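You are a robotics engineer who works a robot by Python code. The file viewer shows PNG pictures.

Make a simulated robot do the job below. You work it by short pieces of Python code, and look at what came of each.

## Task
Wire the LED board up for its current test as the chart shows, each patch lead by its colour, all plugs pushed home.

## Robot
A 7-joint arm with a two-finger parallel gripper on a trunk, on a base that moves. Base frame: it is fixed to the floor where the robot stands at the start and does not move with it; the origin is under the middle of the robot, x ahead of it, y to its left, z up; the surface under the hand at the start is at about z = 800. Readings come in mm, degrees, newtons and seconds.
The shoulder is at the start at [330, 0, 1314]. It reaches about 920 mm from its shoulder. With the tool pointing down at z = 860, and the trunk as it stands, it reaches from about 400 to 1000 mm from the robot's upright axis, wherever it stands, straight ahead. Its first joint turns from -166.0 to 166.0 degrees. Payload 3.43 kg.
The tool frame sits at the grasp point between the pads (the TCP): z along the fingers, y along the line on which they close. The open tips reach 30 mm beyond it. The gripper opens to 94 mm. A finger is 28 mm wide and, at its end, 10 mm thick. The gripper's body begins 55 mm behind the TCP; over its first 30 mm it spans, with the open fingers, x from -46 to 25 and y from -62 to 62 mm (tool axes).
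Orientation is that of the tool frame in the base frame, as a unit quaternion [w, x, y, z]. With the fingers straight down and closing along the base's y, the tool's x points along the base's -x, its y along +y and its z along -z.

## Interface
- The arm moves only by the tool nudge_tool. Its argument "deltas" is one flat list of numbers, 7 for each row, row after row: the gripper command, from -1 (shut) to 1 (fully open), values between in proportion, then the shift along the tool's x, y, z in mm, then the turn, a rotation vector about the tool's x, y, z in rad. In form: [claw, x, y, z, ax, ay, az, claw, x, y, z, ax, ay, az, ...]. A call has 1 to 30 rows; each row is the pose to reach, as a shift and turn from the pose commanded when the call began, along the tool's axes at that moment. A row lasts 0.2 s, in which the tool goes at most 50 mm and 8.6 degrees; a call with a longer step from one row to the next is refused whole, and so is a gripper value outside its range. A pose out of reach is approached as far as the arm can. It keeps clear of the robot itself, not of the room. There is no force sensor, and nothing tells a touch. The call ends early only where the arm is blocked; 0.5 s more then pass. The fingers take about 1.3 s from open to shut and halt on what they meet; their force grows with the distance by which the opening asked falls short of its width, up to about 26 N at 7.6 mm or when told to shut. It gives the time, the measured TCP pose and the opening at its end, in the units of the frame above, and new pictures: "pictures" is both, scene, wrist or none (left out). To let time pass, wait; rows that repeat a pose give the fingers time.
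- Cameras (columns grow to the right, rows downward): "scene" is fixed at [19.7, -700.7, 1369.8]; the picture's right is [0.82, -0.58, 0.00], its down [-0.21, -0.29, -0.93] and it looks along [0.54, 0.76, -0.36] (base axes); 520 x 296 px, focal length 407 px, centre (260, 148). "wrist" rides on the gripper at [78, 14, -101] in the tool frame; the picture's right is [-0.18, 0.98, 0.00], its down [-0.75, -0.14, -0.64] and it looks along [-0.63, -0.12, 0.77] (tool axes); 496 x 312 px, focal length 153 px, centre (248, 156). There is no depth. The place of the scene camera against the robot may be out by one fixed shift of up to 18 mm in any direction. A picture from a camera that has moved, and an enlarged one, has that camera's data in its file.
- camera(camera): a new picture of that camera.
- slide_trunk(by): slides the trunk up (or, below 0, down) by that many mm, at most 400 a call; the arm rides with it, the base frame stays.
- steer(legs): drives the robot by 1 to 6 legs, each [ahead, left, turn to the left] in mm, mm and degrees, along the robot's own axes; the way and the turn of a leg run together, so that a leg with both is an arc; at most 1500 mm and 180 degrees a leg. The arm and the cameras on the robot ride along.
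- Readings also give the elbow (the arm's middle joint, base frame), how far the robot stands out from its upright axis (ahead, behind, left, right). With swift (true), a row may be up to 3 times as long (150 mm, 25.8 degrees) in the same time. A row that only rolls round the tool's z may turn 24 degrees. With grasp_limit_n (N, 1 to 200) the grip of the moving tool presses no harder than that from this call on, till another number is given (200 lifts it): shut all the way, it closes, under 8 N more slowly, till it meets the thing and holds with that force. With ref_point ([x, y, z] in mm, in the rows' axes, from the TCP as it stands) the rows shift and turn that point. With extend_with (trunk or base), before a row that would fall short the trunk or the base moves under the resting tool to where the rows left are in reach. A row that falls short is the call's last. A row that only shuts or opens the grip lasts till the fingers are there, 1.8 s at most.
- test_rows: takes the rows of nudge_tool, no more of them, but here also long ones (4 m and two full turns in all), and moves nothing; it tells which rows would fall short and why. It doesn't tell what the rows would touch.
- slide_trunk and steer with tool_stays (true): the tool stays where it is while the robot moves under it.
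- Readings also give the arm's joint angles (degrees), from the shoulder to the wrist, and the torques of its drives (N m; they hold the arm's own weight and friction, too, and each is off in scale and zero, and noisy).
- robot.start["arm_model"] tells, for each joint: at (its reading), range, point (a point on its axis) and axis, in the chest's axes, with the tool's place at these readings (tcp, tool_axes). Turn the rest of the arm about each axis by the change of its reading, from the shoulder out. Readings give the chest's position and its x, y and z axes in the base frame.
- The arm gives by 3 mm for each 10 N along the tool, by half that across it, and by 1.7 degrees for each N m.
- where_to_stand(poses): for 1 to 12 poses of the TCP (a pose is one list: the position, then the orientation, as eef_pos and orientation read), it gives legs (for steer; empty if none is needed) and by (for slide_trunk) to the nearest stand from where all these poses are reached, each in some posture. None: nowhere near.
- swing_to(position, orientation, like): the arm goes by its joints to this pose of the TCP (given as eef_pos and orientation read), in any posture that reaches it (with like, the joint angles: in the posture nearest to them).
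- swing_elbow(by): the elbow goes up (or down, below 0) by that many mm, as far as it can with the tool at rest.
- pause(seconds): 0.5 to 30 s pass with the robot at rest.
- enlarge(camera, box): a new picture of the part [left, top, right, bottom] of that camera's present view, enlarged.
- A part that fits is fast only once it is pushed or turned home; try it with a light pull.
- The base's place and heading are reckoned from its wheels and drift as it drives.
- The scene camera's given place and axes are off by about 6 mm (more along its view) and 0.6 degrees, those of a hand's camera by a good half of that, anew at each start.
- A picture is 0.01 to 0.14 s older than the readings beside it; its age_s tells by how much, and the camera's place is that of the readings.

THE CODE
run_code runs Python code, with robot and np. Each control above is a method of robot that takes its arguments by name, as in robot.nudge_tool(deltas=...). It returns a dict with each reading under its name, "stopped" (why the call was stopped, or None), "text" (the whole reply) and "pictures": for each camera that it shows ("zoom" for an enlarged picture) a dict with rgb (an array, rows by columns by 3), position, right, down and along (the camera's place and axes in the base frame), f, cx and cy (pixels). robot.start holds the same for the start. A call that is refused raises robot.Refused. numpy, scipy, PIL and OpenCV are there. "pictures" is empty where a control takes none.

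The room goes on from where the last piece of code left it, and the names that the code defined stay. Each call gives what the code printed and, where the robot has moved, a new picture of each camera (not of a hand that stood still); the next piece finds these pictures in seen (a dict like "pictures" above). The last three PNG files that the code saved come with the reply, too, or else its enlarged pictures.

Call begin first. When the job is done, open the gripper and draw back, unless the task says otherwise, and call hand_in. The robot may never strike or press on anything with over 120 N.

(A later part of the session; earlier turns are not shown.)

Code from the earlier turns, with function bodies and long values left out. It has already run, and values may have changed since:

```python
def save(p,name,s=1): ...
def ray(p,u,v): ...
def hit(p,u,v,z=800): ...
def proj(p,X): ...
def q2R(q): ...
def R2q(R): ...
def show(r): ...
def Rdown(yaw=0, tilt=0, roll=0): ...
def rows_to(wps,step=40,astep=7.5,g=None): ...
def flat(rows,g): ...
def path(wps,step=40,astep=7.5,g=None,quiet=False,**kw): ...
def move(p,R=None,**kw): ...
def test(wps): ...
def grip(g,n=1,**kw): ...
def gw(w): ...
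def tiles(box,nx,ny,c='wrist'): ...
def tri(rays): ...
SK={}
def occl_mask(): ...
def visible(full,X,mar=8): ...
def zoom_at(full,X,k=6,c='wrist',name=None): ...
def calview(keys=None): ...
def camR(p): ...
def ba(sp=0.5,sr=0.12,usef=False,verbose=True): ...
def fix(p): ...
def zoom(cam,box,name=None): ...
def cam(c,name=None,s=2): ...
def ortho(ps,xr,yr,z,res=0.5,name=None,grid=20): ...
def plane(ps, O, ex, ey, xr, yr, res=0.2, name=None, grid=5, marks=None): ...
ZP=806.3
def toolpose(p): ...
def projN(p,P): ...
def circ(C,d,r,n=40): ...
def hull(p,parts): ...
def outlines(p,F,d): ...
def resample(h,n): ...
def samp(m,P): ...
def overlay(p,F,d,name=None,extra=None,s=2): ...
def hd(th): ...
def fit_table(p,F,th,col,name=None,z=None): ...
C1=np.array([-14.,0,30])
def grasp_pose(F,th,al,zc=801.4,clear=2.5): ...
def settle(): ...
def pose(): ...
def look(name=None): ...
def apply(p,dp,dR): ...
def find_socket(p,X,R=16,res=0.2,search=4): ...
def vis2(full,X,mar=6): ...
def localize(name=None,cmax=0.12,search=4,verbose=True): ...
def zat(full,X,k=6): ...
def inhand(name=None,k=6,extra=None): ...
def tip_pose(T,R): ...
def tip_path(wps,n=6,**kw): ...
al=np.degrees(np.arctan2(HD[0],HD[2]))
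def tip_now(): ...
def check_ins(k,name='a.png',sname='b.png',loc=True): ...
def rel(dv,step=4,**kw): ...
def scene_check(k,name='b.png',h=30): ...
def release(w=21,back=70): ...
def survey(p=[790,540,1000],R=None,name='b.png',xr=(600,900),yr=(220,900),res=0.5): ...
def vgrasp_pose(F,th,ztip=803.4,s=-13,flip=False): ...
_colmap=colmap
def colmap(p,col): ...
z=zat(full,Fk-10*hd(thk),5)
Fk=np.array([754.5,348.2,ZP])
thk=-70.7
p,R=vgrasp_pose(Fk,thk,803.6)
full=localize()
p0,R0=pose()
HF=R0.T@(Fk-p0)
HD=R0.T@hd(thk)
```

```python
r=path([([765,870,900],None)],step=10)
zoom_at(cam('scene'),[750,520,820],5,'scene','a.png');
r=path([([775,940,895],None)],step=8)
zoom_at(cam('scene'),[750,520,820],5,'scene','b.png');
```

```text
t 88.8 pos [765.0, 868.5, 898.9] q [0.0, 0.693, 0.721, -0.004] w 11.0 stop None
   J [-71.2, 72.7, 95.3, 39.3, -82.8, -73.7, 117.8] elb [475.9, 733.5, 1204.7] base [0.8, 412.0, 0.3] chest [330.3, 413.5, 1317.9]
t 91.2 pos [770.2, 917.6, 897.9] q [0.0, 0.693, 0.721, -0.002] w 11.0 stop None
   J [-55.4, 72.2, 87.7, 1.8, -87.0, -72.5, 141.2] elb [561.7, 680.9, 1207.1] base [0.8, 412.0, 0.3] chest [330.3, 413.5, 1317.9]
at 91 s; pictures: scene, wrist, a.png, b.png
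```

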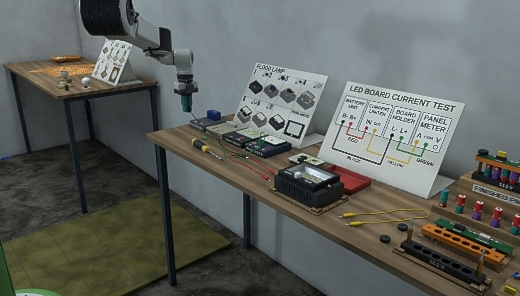

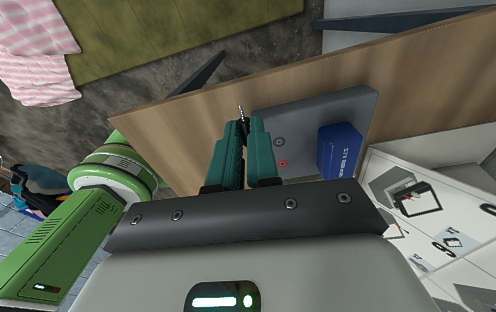

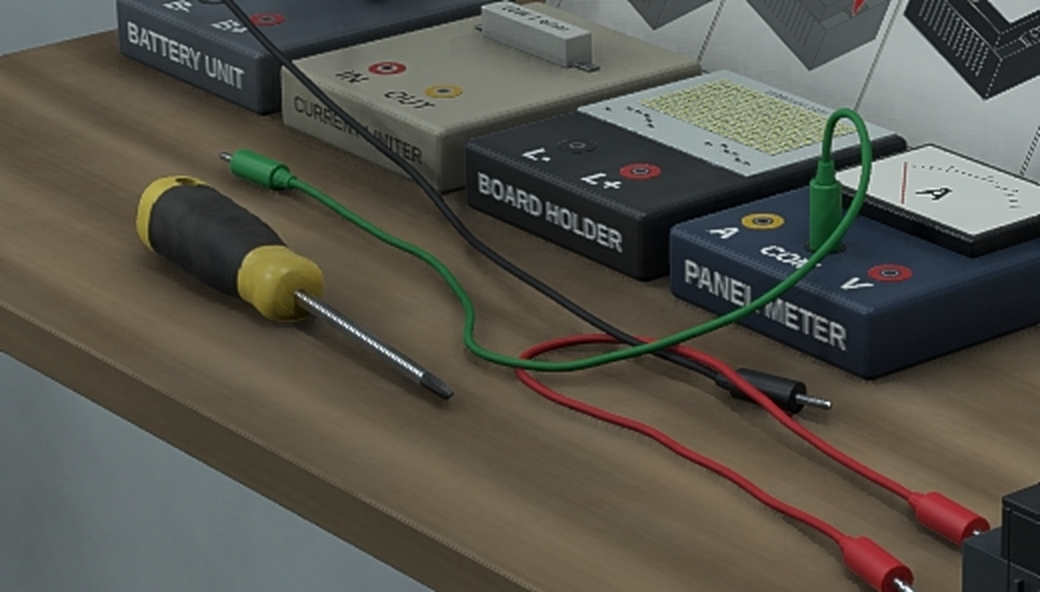

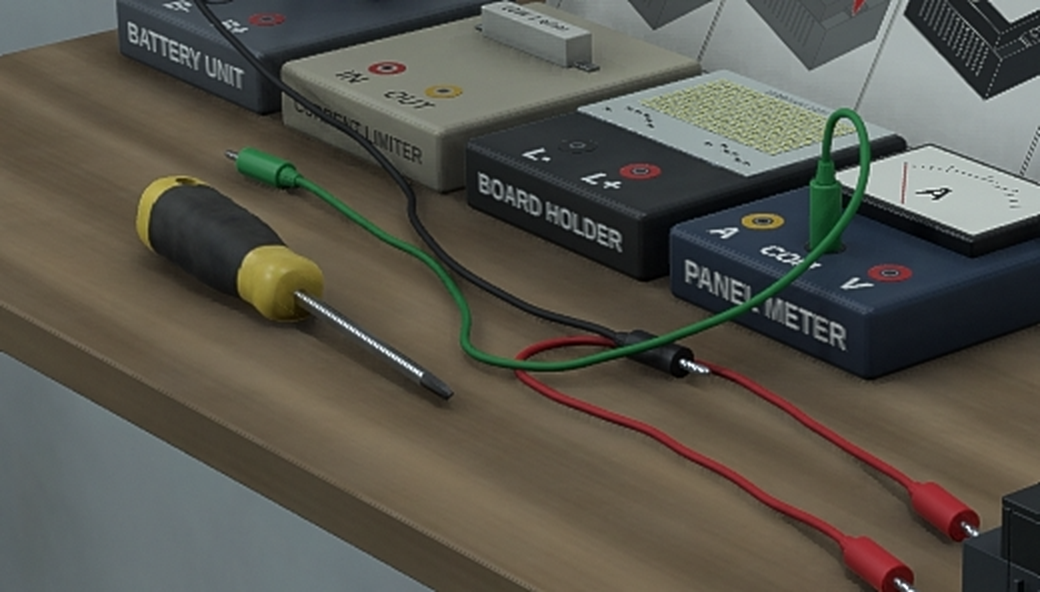

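```python
test([([775,917,910],Rdown(-88,-20)),([785,930,925],Rdown(-88,-40)),([800,1010,940],Rdown(-88,-45))])
r=path([([772,915,910],Rdown(-88,-20)),([785,925,925],Rdown(-88,-40))],step=8,astep=5)
r=path([([795,975,935],Rdown(-88,-45))],step=8,astep=5)
zoom_at(cam('scene'),[750,560,820],5,'scene','a.png');
```

```text
every row is in reach
t 97.5 pos [785.3, 925.7, 925.4] q [-0.245, 0.655, 0.675, 0.238] w 11.0 stop None
   J [-67.0, 81.1, 110.8, 52.8, -52.0, -65.8, 84.1] elb [505.5, 734.2, 1244.2] base [0.8, 412.0, 0.3] chest [331.1, 413.1, 1314.9]
t 99.2 pos [794.9, 974.6, 935.4] q [-0.276, 0.643, 0.663, 0.266] w 11.0 stop None
   J [-62.5, 79.5, 110.3, 39.1, -49.8, -60.5, 89.2] elb [530.7, 719.4, 1238.9] base [0.9, 412.0, 0.3] chest [330.9, 414.4, 1318.1]
at 99 s; pictures: scene, wrist, a.png
```

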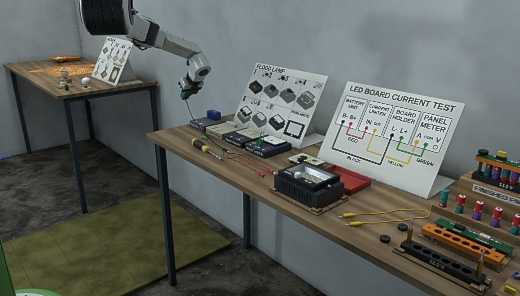

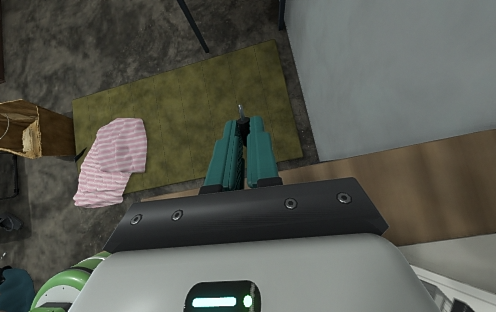

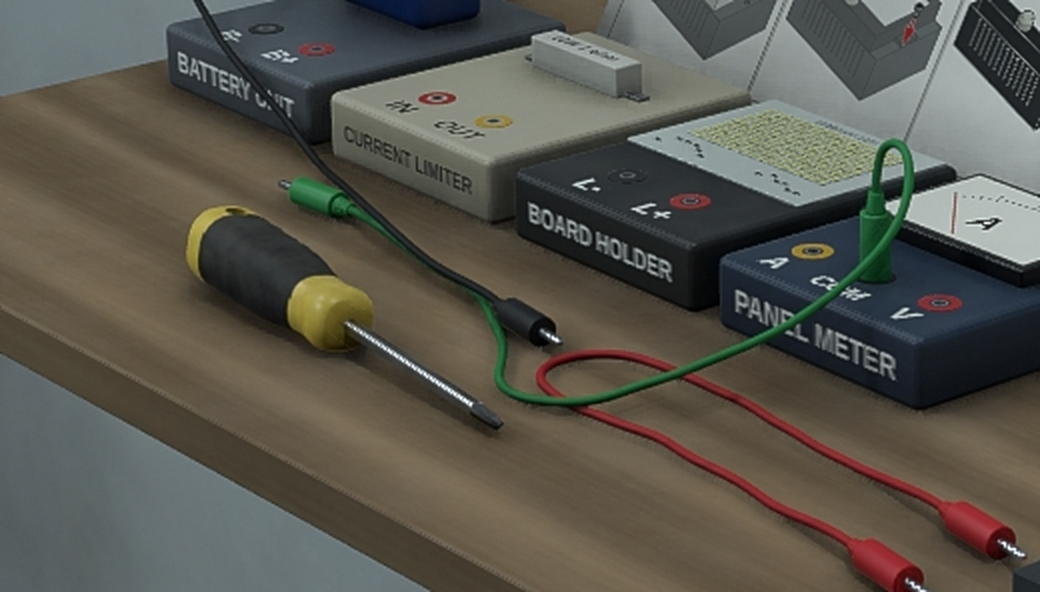

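```python
Rr=Rdown(-100,-50)
test([([860,960,960],Rr),([880,985,985],Rr)])
r=path([([850,950,960],Rr),([875,985,985],Rr)],step=8,astep=5)
s=cam('scene'); z=zoom_at(s,[750,600,820],5,'scene','a.png')
ortho([z],(680,860),(460,800),805,0.4,'b.png');
```

```text
every row is in reach
t 103.1 pos [874.0, 985.8, 985.0] q [-0.272, 0.691, 0.584, 0.327] w 11.0 stop None
   J [-53.2, 79.8, 104.2, 23.5, -48.5, -50.3, 104.2] elb [577.0, 684.1, 1241.7] base [0.8, 412.0, 0.3] chest [330.7, 414.5, 1318.2]
at 103 s; pictures: scene, wrist, a.png, b.png
```

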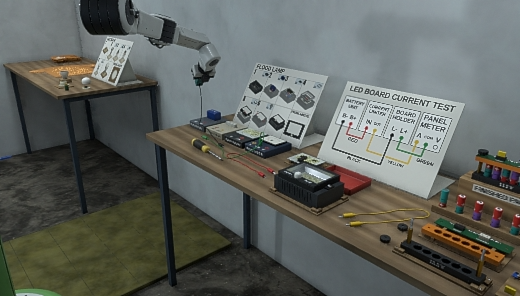

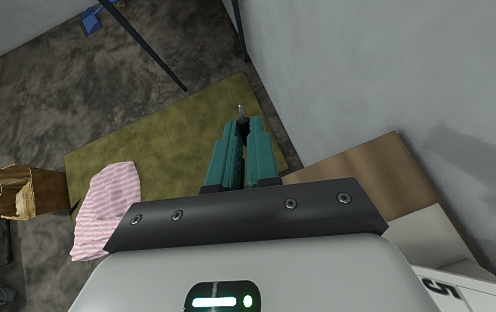

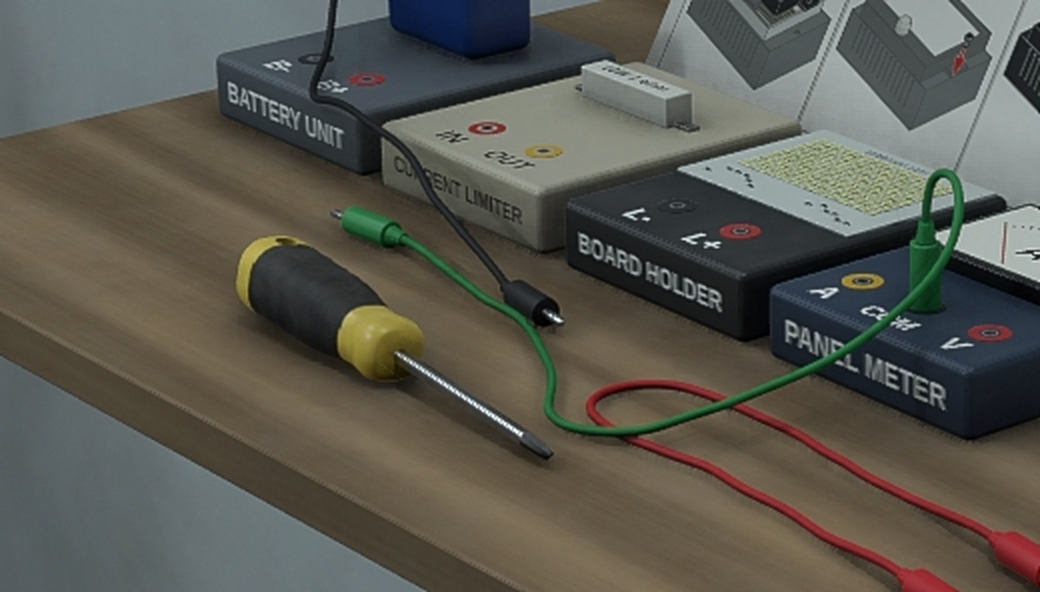

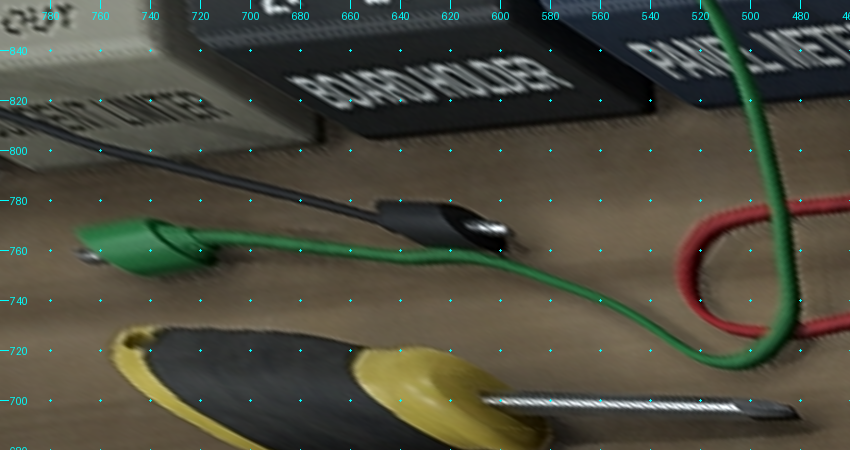

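```python
wps=[([800,960,1020],Rdown(-85,-35)),([750,930,1030],Rdown(-65,-20)),([690,905,1000],Rdown(-20,-10)),([650,860,960],Rdown(30,0)),([650,810,910],Rdown(70,0)),([660,770,870],Rdown(88,0))]
test(wps)
r=path(wps[:3],step=12,astep=5)
s=cam('scene'); z=zoom_at(s,[720,780,860],4,'scene','a.png')
if not r['stopped']:
    r=path(wps[3:],step=12,astep=5)
    s=cam('scene'); z=zoom_at(s,[720,780,840],4,'scene','b.png')
```

```text
would fall short: row 6 (row 6: the arm would meet the robot's body; short by 12.0 mm and 78.0 degrees; another posture of the arm reaches the last pose; with extend_with the robot looks for a place from which the rows are in reach)
t 108.6 pos [689.8, 903.9, 1000.8] q [-0.085, 0.174, 0.981, 0.013] w 11.0 stop None
   J [-81.7, 75.9, 81.8, 54.9, -66.5, -95.2, 48.0] elb [421.8, 764.7, 1229.2] base [0.9, 412.0, 0.3] chest [331.7, 414.0, 1316.5]
t 113.9 pos [659.9, 770.7, 870.7] q [-0.002, -0.695, 0.719, 0.003] w 11.0 stop None
   J [-96.1, 49.4, 79.4, 83.2, -48.2, -93.9, -69.7] elb [335.6, 701.0, 1080.9] base [0.9, 412.0, 0.3] chest [331.2, 413.9, 1317.3]
at 114 s; pictures: scene, wrist, a.png, b.png
```

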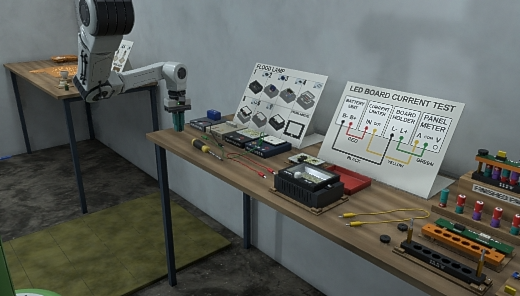

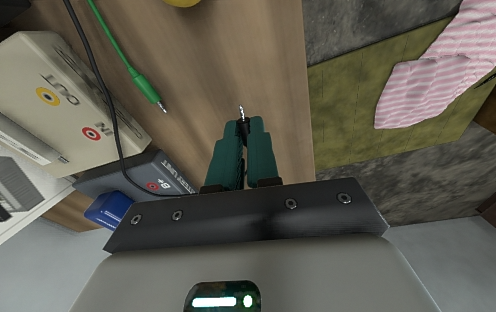

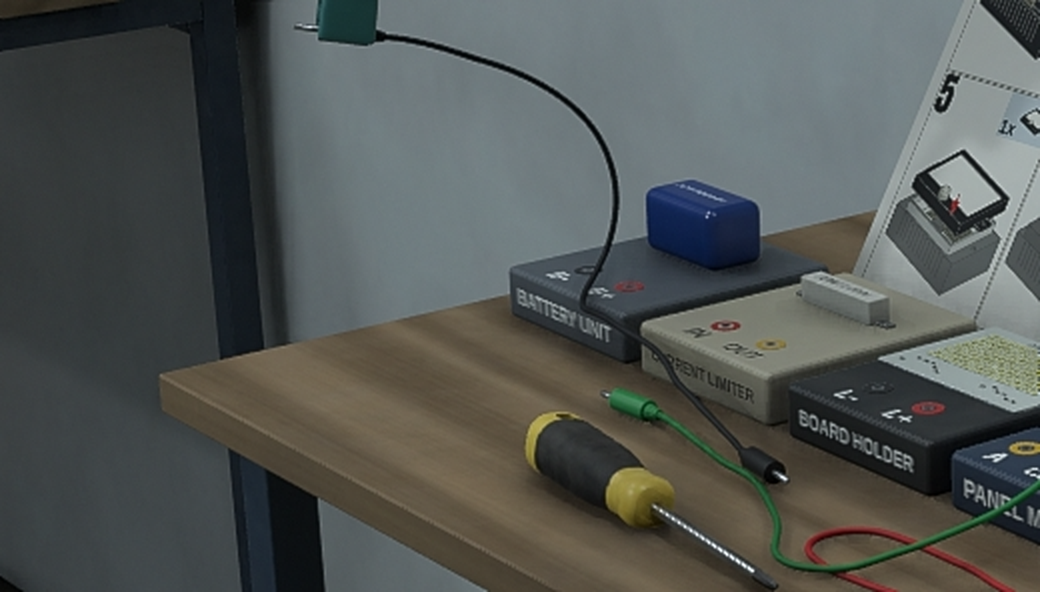

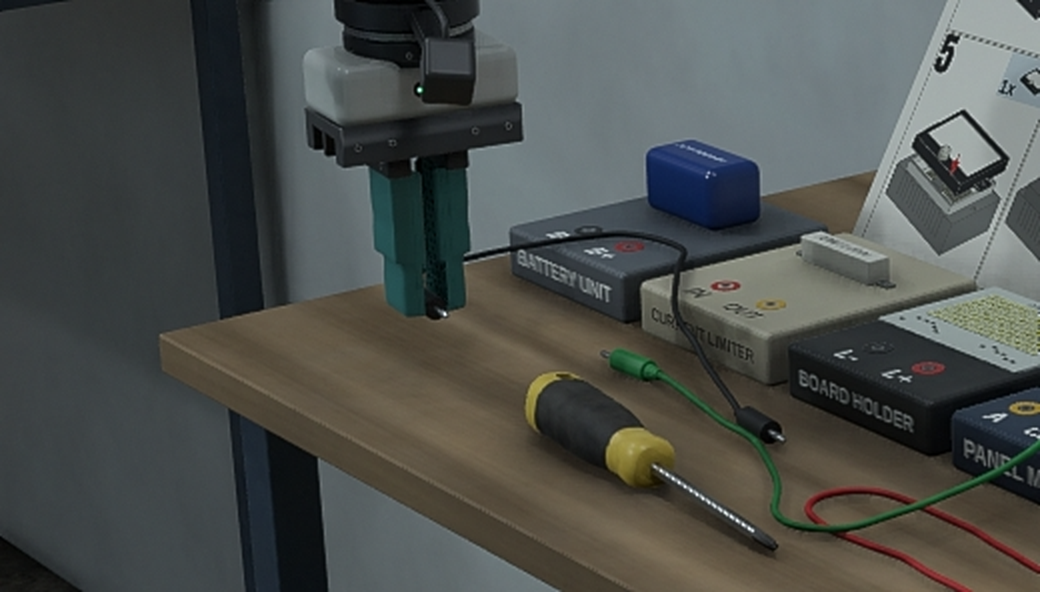

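```python
R=Rdown(95,0)
r=move([682,770,845],R,step=8,astep=4); full=localize()
r=move([682,770,834.2],R,step=4); full=localize()
grip(gw(22),4); inhand('a.png',3)
grip(gw(44),6); inhand('b.png',3)
s=cam('scene'); z=zoom_at(s,[720,780,840],4,'scene','c.png')
```

```text
t 115.2 pos [683.9, 770.6, 845.2] q [-0.002, 0.738, -0.675, -0.001] w 11.0 stop None
   J [-91.2, 47.3, 76.6, 76.8, -45.6, -90.6, -75.1] elb [359.9, 693.0, 1072.4] base [0.9, 412.0, 0.3] chest [331.3, 414.0, 1317.2]
loc [('IN', np.float64(0.04)), ('B+', np.float64(0.05)), ('OUT', np.float64(0.04))] [-0.2  -0.25  0.92 -0.06 -0.01  0.03] cost 0.6 TCP [683.78 770.4  844.51]
t 116.0 pos [680.1, 769.8, 834.7] q [-0.002, 0.738, -0.674, 0.0] w 11.0 stop None
   J [-91.7, 46.5, 77.0, 76.1, -44.9, -89.4, -74.4] elb [356.5, 690.1, 1068.8] base [0.9, 412.0, 0.3] chest [331.1, 414.0, 1317.2]
loc [('IN', np.float64(0.06))] [-0.4  -1.12  0.24 -0.02  0.02 -0.02] cost 0.2 TCP [680.44 770.25 834.03]
width 22.0 None
width 43.5 None
at 119 s; pictures: scene, wrist, a.png, b.png, c.png
```

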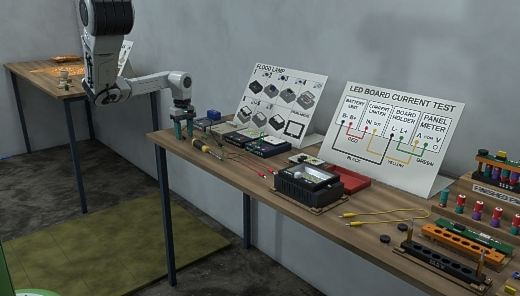

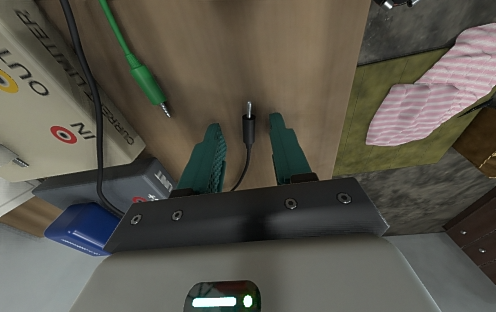

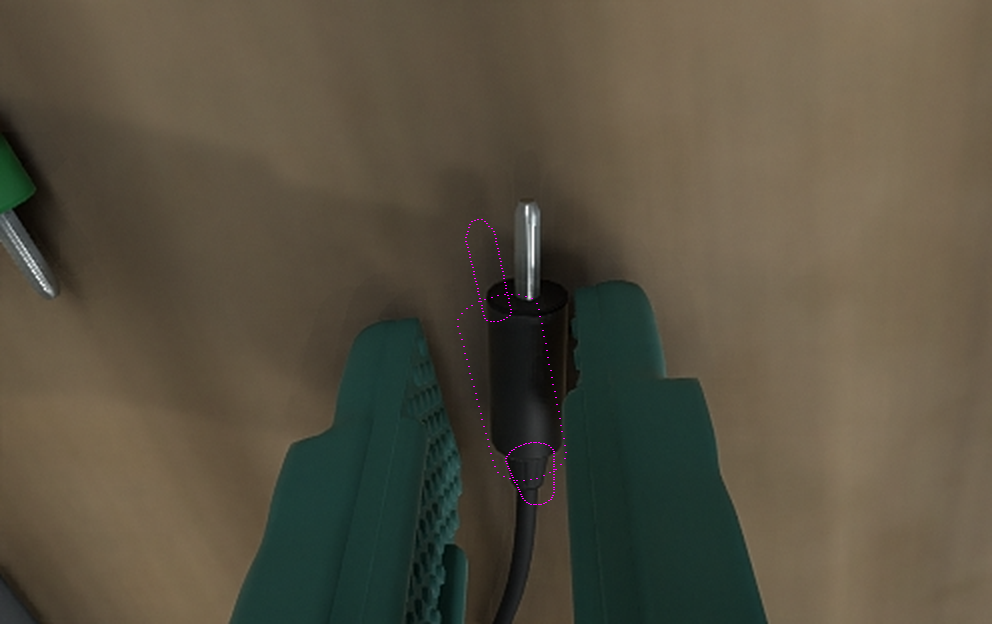

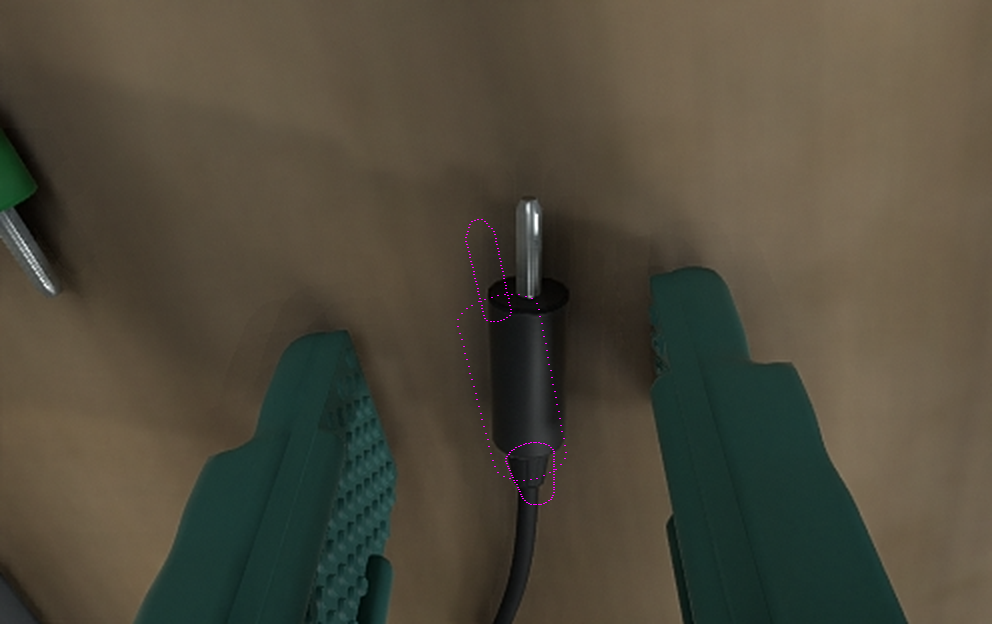

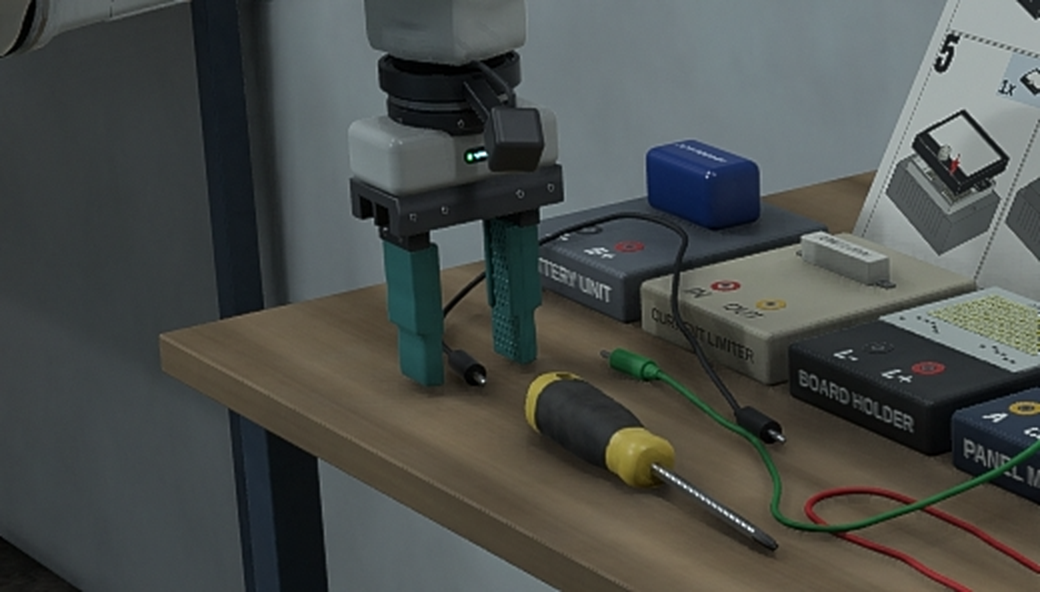

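```python
p0,R0=pose(); move(p0+[0,0,120],None,step=25,quiet=True)
T=survey([740,690,990],Rdown(15,-10),xr=(580,900),yr=(400,960),res=0.42)
```

```text
t 123.4 pos [741.5, 691.3, 991.8] q [-0.088, -0.127, 0.988, -0.012] w 93.5 stop None
   J [-76.4, 70.5, 85.1, 80.2, -73.0, -101.2, -17.7] elb [450.6, 749.2, 1196.9] base [0.8, 412.0, 0.3] chest [330.7, 413.4, 1316.0]
at 123 s; pictures: scene, wrist, b.png
```

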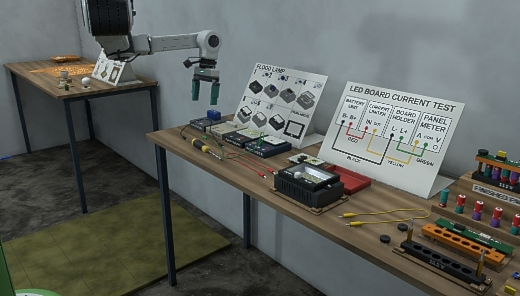

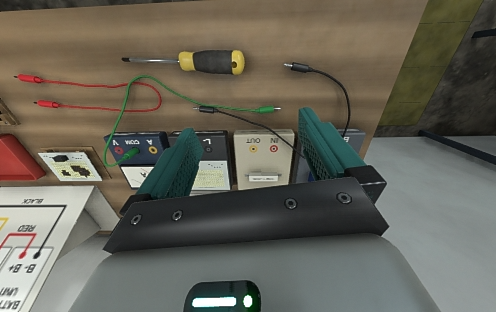

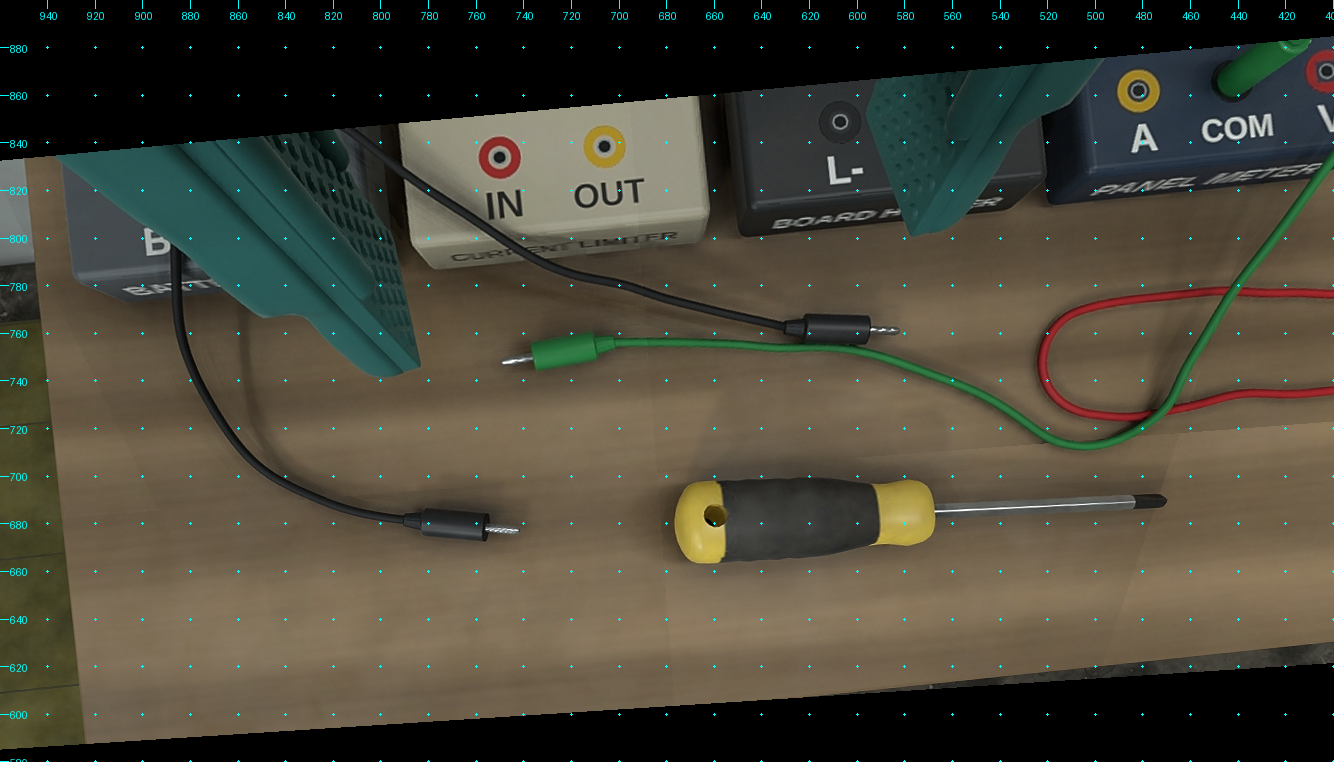

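```python
def approach(F,th,col,al=48,w=22,h=30,via=None,name='a.png'):
    p,R=grasp_pose(F,th,al)
    r=path((via or [])+[(p+[0,0,h+50],R),(p+[0,0,h],R)],g=gw(w),step=30)
    full=localize(); z=zat(full,np.array(F)-8*hd(th),5); return fit_table(z,F,th,col,name)
def descend(F,th,col,al=48,refit=True,zc=801.2,name='b.png'):
    p,R=grasp_pose(F,th,al,zc=zc)
    move(p+[0,0,5],R,step=10,quiet=True); full=localize()
    if refit:
        z=zat(full,F-8*hd(th),5); F,th=fit_table(z,F,th,col); p,R=grasp_pose(F,th,al,zc=zc)
    move(p,R,step=3,quiet=True); full=localize(); p0,R0=pose()
    z=zat(full,F-8*hd(th),5); overlay(z,F,hd(th),name)
    print('left to go',np.round(p-p0,2).tolist(),'corner',p0+R0@C1); return F,th
def close_on(F,th,name='c.png'):
    global HF,HD,al
    grip(-1,2); full=localize(); p0,R0=pose()
    HF=R0.T@(F-p0); HD=R0.T@hd(th); print('HF',np.round(HF,2).tolist(),np.round(HD,3).tolist())
    HF[1]=0.1; HD[1]=0; HD/=np.linalg.norm(HD); al=np.degrees(np.arctan2(HD[0],HD[2]))
    return inhand(name)
Fg,thg=approach(np.array([750,735.5,ZP]),98,'green')
```

```text
t 127.1 pos [754.2, 703.7, 863.7] q [-0.271, 0.611, 0.705, 0.236] w 22.0 stop None
   J [-59.3, 76.3, 117.6, 80.1, -46.3, -88.6, 45.7] elb [540.5, 700.6, 1210.0] base [0.8, 412.0, 0.3] chest [330.6, 413.4, 1315.8]
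loc [('IN', np.float64(0.01)), ('B+', np.float64(0.02)), ('OUT', np.float64(0.03))] [-0.45 -0.5  -0.58 -0.01  0.05  0.05] cost 0.9 TCP [753.48 703.61 863.52]
plug F [748.2 735.2 806.3] heading 100.4 score 0.40
at 127 s; pictures: scene, wrist, a.png
```

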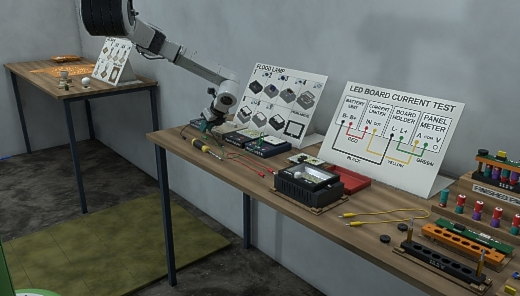

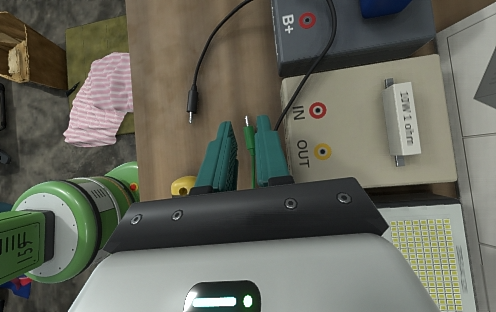

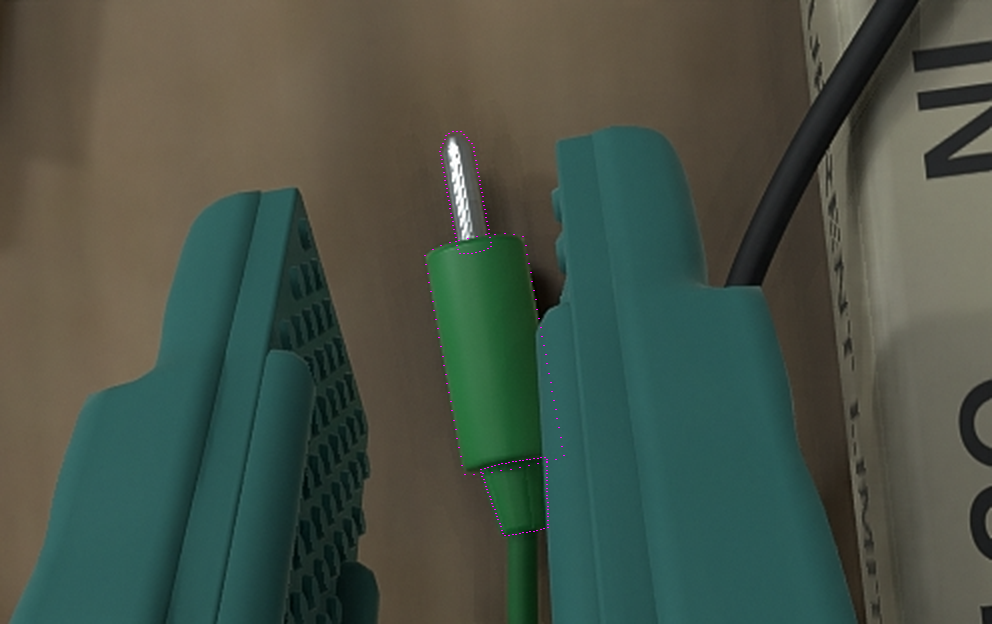

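```python
Fg,thg=descend(Fg,thg,'green')
close_on(Fg,thg);
```

```text
loc [('IN', np.float64(0.01)), ('OUT', np.float64(0.01))] [ 1.52 -0.07  0.84  0.02 -0.04 -0.09] cost 1.0 TCP [755.28 701.48 837.42]
plug F [748.4 735.3 806.3] heading 100.7 score 0.49
loc [('IN', np.float64(0.01)), ('OUT', np.float64(0.01))] [ 0.08 -0.29 -0.64 -0.    0.   -0.01] cost 0.5 TCP [755.42 702.78 832.68]
left to go [-0.92, 0.08, 0.18] corner [753.5 712.1 801. ]
width 10.7 None
loc [('IN', np.float64(0.01)), ('OUT', np.float64(0.01))] [ 0.38  0.81  1.57  0.05 -0.04 -0.03] cost 1.0 TCP [755.17 703.09 833.39]
HF [6.46, -0.5, 42.11] [0.746, 0.004, 0.666]
at 130 s; pictures: scene, wrist, b.png, c.png
```

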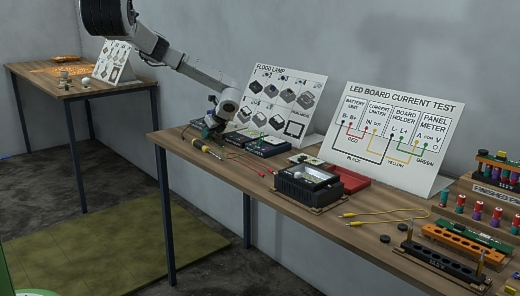

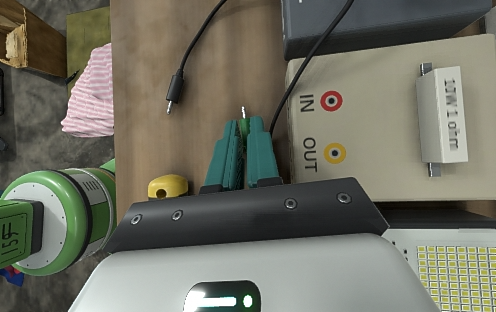

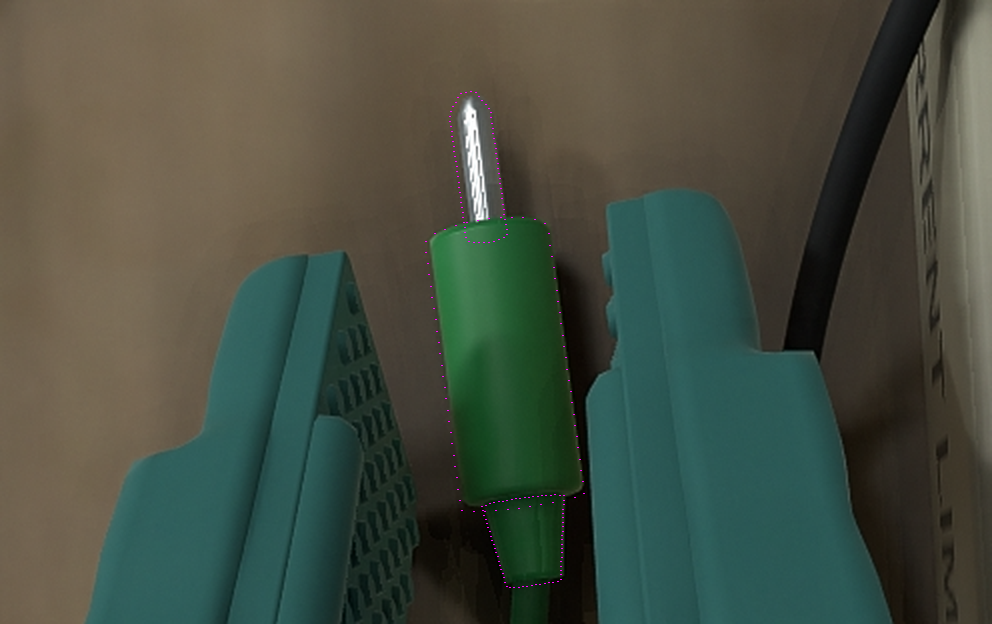

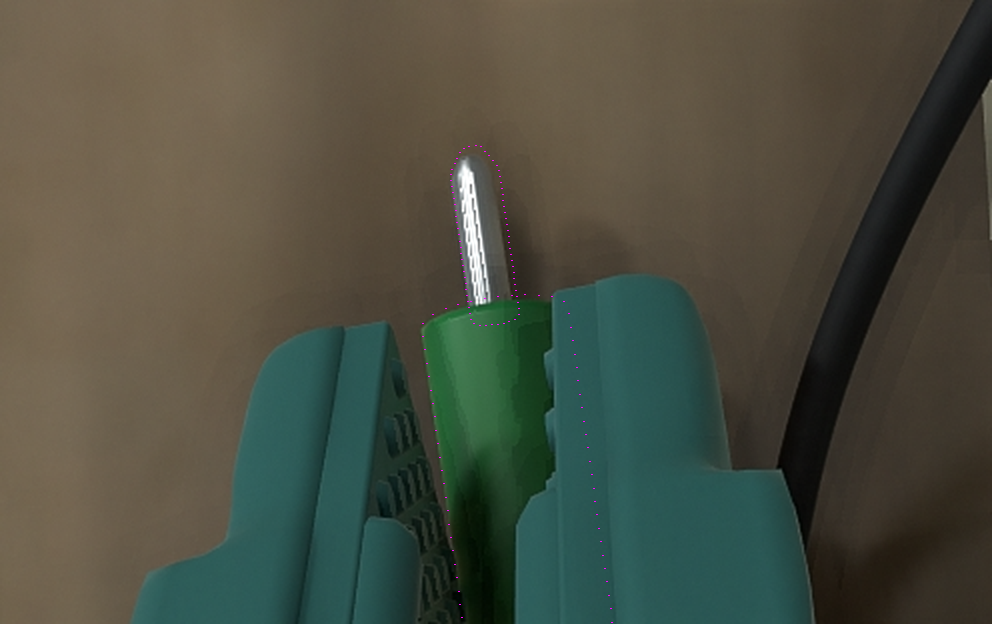

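```python
ZP=806.0; PL=13.7
n_=np.array([HD[2],0,-HD[0]]); HF=HF-0.3*n_-0.3*HD; HF[1]=0
p0,R0=pose()
r=move(p0+[-8,-10,50],None,step=12,quiet=True)
k='L+'; Ri=Rdown(-30,al)
r=tip_path([([770,650,900],Rdown(-70,0)),([800,600,895],Rdown(-45,al)),(SK[k]+[0,0,45],Ri),(SK[k]+[0,0,12],Ri)],step=18,astep=7)
check_ins(k,sname=None); scene_check(k)
zoom_at(cam('scene'),[780,560,850],4,'scene','c.png');
```

```text
t 136.6 pos [812.7, 586.8, 889.2] q [0.394, 0.237, 0.882, -0.105] w 10.7 stop None
   J [-94.2, 41.7, 91.8, 86.4, -76.2, -49.3, 49.4] elb [350.4, 660.0, 1040.5] base [0.8, 412.0, 0.3] chest [330.6, 413.3, 1318.2]
loc [('A', np.float64(0.06)), ('L+', np.float64(0.08)), ('L-', np.float64(0.16)), ('V', np.float64(0.14))] [ 0.68  0.09  0.41 -0.02 -0.01  0.08] cost 2.6 TCP [812.95 588.22 888.7 ]
tip-socket [0.71, -1.23, 12.1] dir [-0.001, 0.003, -1.0]
scene mm per px (10x): 0.0662
at 137 s; pictures: scene, wrist, a.png, b.png, c.png
```

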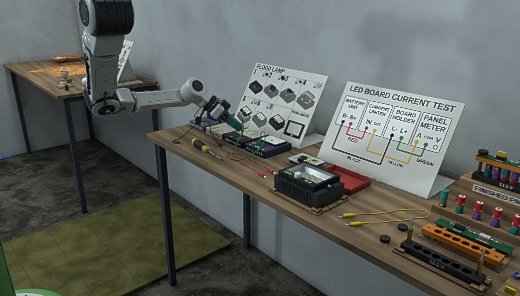

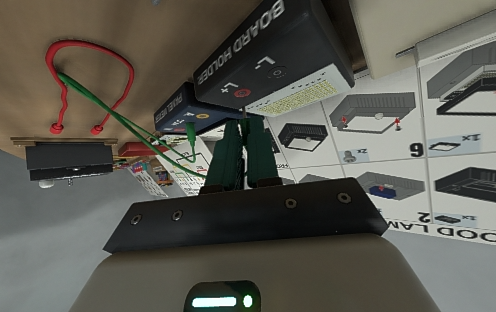

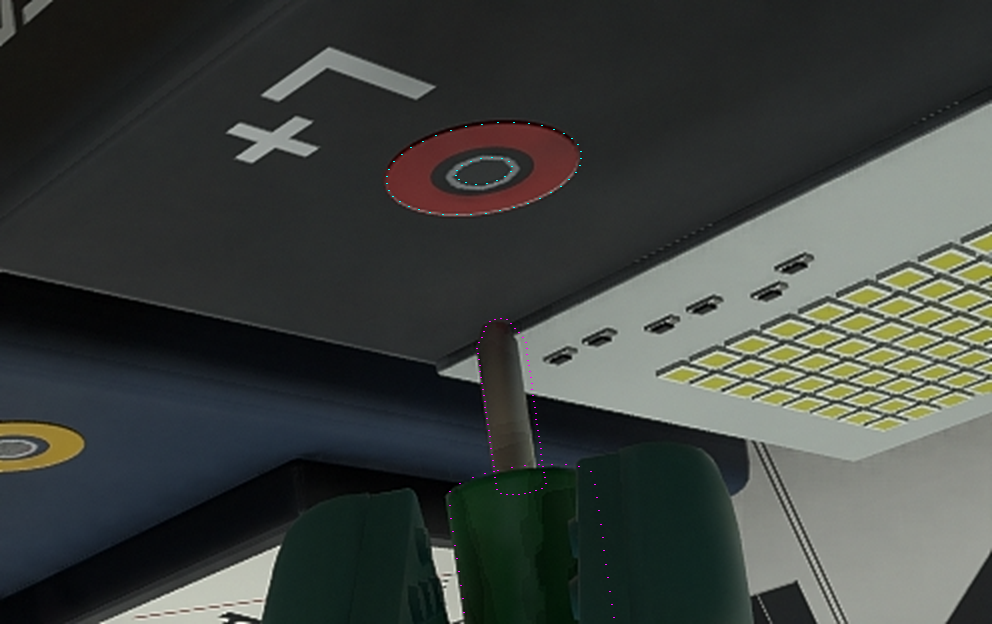

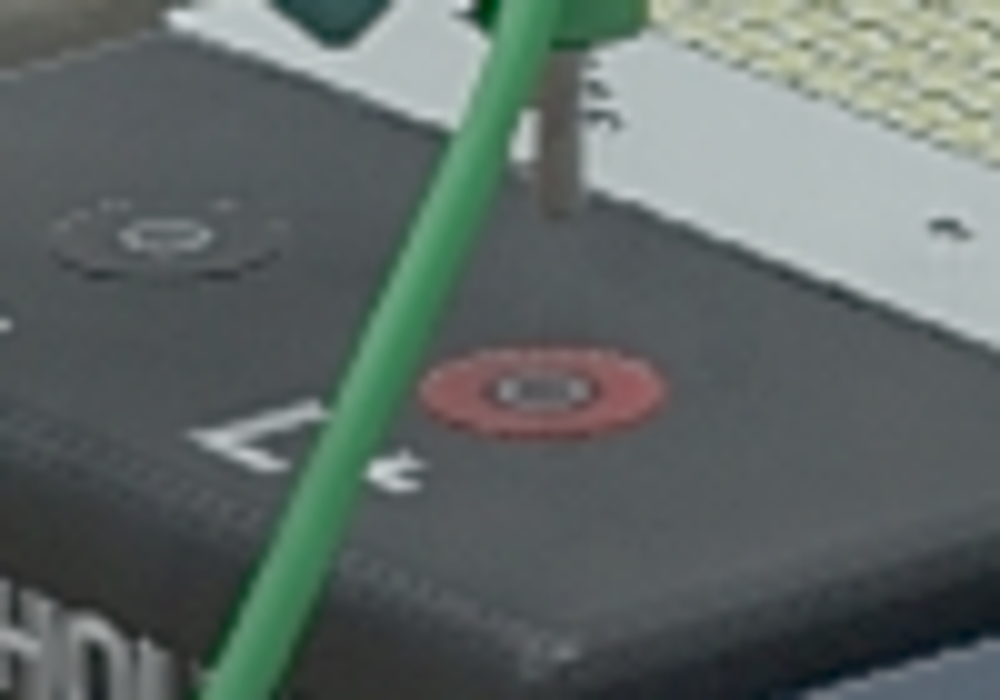

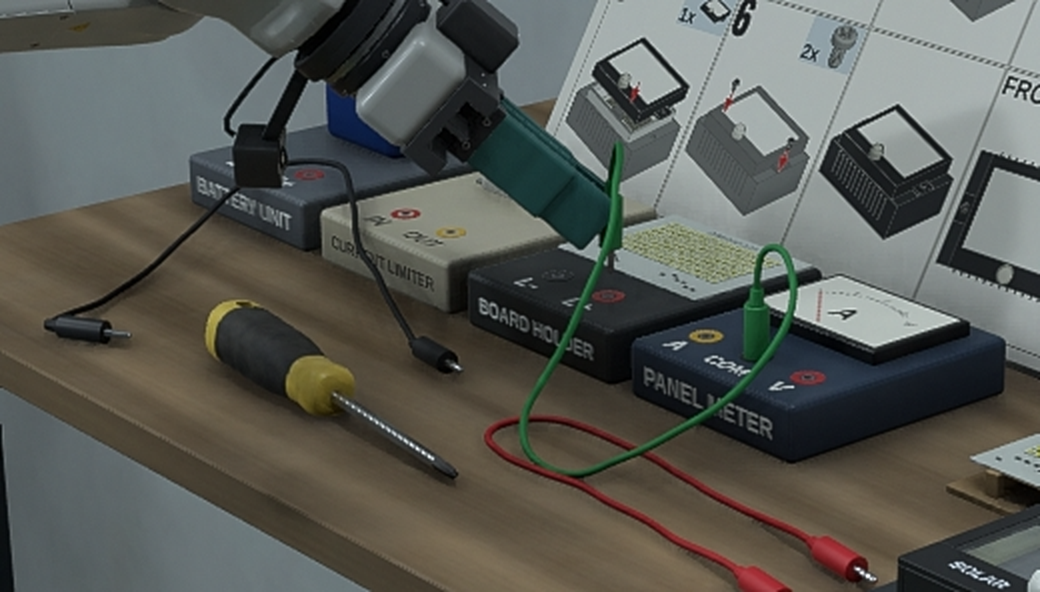

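```python
s=cam('scene'); z=zoom_at(s,[700,760,820],5,'scene'); ortho([z],(580,800),(560,940),806,0.4,'c.png')
HF[1]=-0.2
r=tip_path([(SK[k]+[0,0,2.0],Ri)],step=4,quiet=True)
check_ins(k,sname=None); scene_check(k)
```

```text
loc [('A', np.float64(0.08)), ('L-', np.float64(0.09)), ('V', np.float64(0.17))] [ 1.2   0.17 -0.51  0.05 -0.01  0.11] cost 1.7 TCP [811.49 590.93 877.82]
tip-socket [-0.82, 1.32, 1.22] dir [-0.001, 0.003, -1.0]
scene mm per px (10x): 0.0662
at 138 s; pictures: scene, wrist, c.png, a.png, b.png
```

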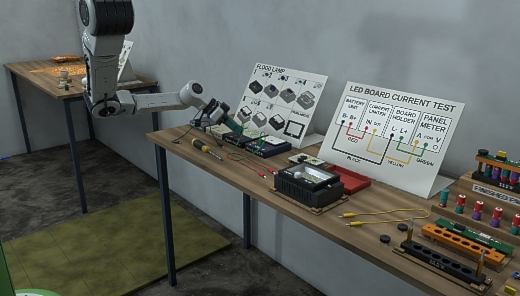

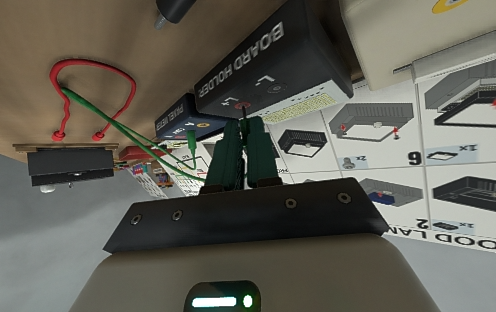

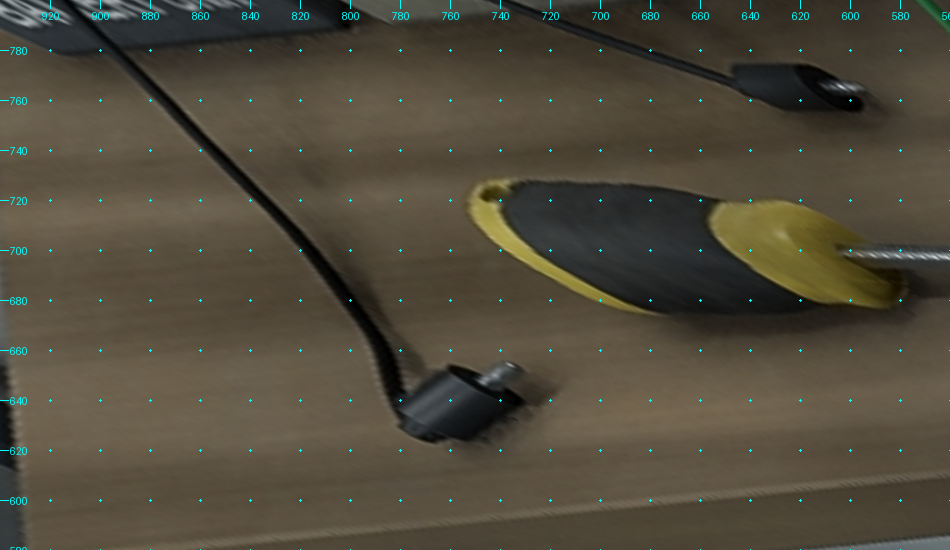

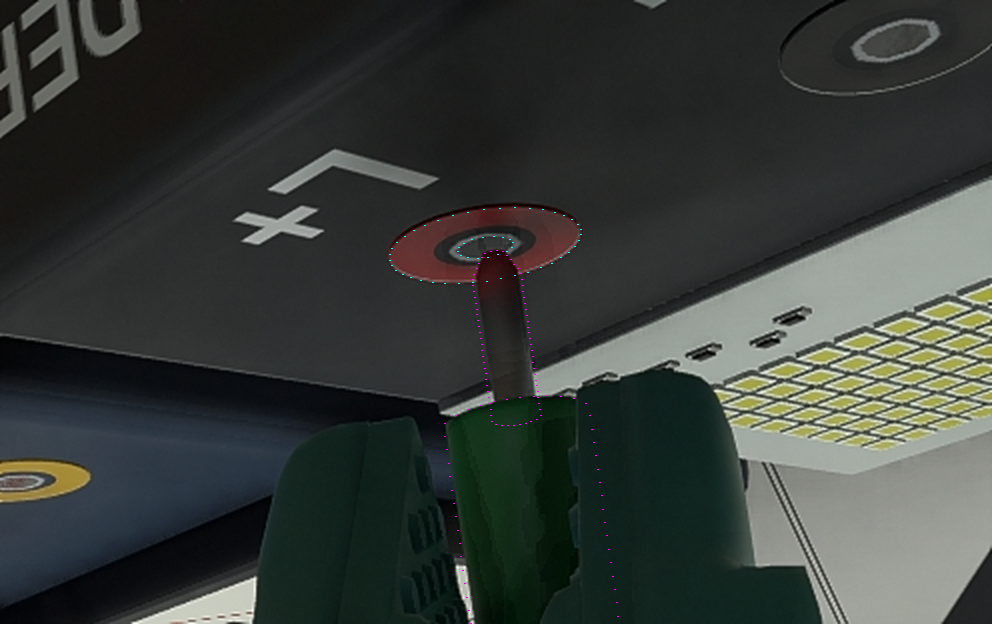

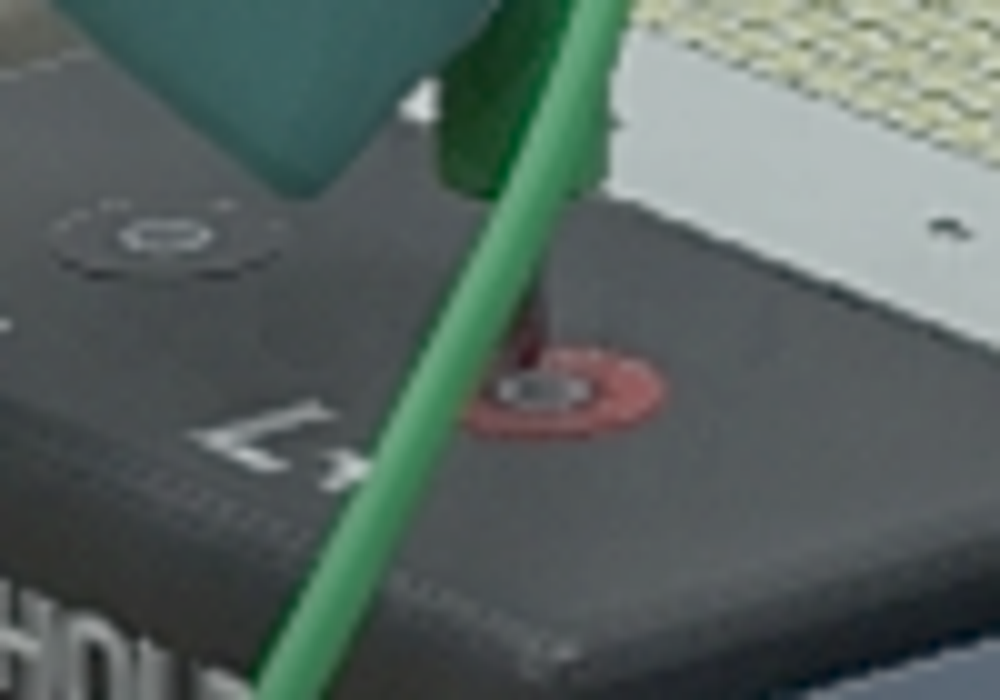

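```python
def centre(k,h=2.0,tol=0.45,n=6,gain=0.7,bias=(0,0)):
    for i in range(n):
        T,d=tip_now(); e=SK[k]+[bias[0],bias[1],h]-T
        if np.linalg.norm(e[:2])<tol and abs(e[2])<1.2: break
        rel(e*[gain,gain,gain if e[2]<0 else 1],step=3); localize(search=6,cmax=0.2,verbose=False)
        print('  err',np.round(tip_now()[0]-SK[k],2).tolist())
centre(k)
check_ins(k,sname=None); scene_check(k)
s=cam('scene'); z=zoom_at(s,[700,760,820],5,'scene'); ortho([z],(580,800),(560,940),806,0.4,'c.png');
```

```text
err [0.36, 0.9, 1.84]
  err [0.61, -0.19, 2.45]
  err [-0.06, 0.64, 2.22]
  err [-0.6, -0.11, 1.68]
  err [-0.58, -0.14, 1.74]
  err [0.35, -0.71, 2.34]
loc [('A', np.float64(0.08)), ('L+', np.float64(0.17)), ('L-', np.float64(0.09)), ('V', np.float64(0.17))] [ 0.62  1.27 -0.19 -0.02  0.01  0.03] cost 2.0 TCP [812.75 588.88 878.99]
tip-socket [0.35, -0.71, 2.34] dir [-0.003, 0.004, -1.0]
scene mm per px (10x): 0.0662
at 141 s; pictures: scene, wrist, a.png, b.png, c.png
```

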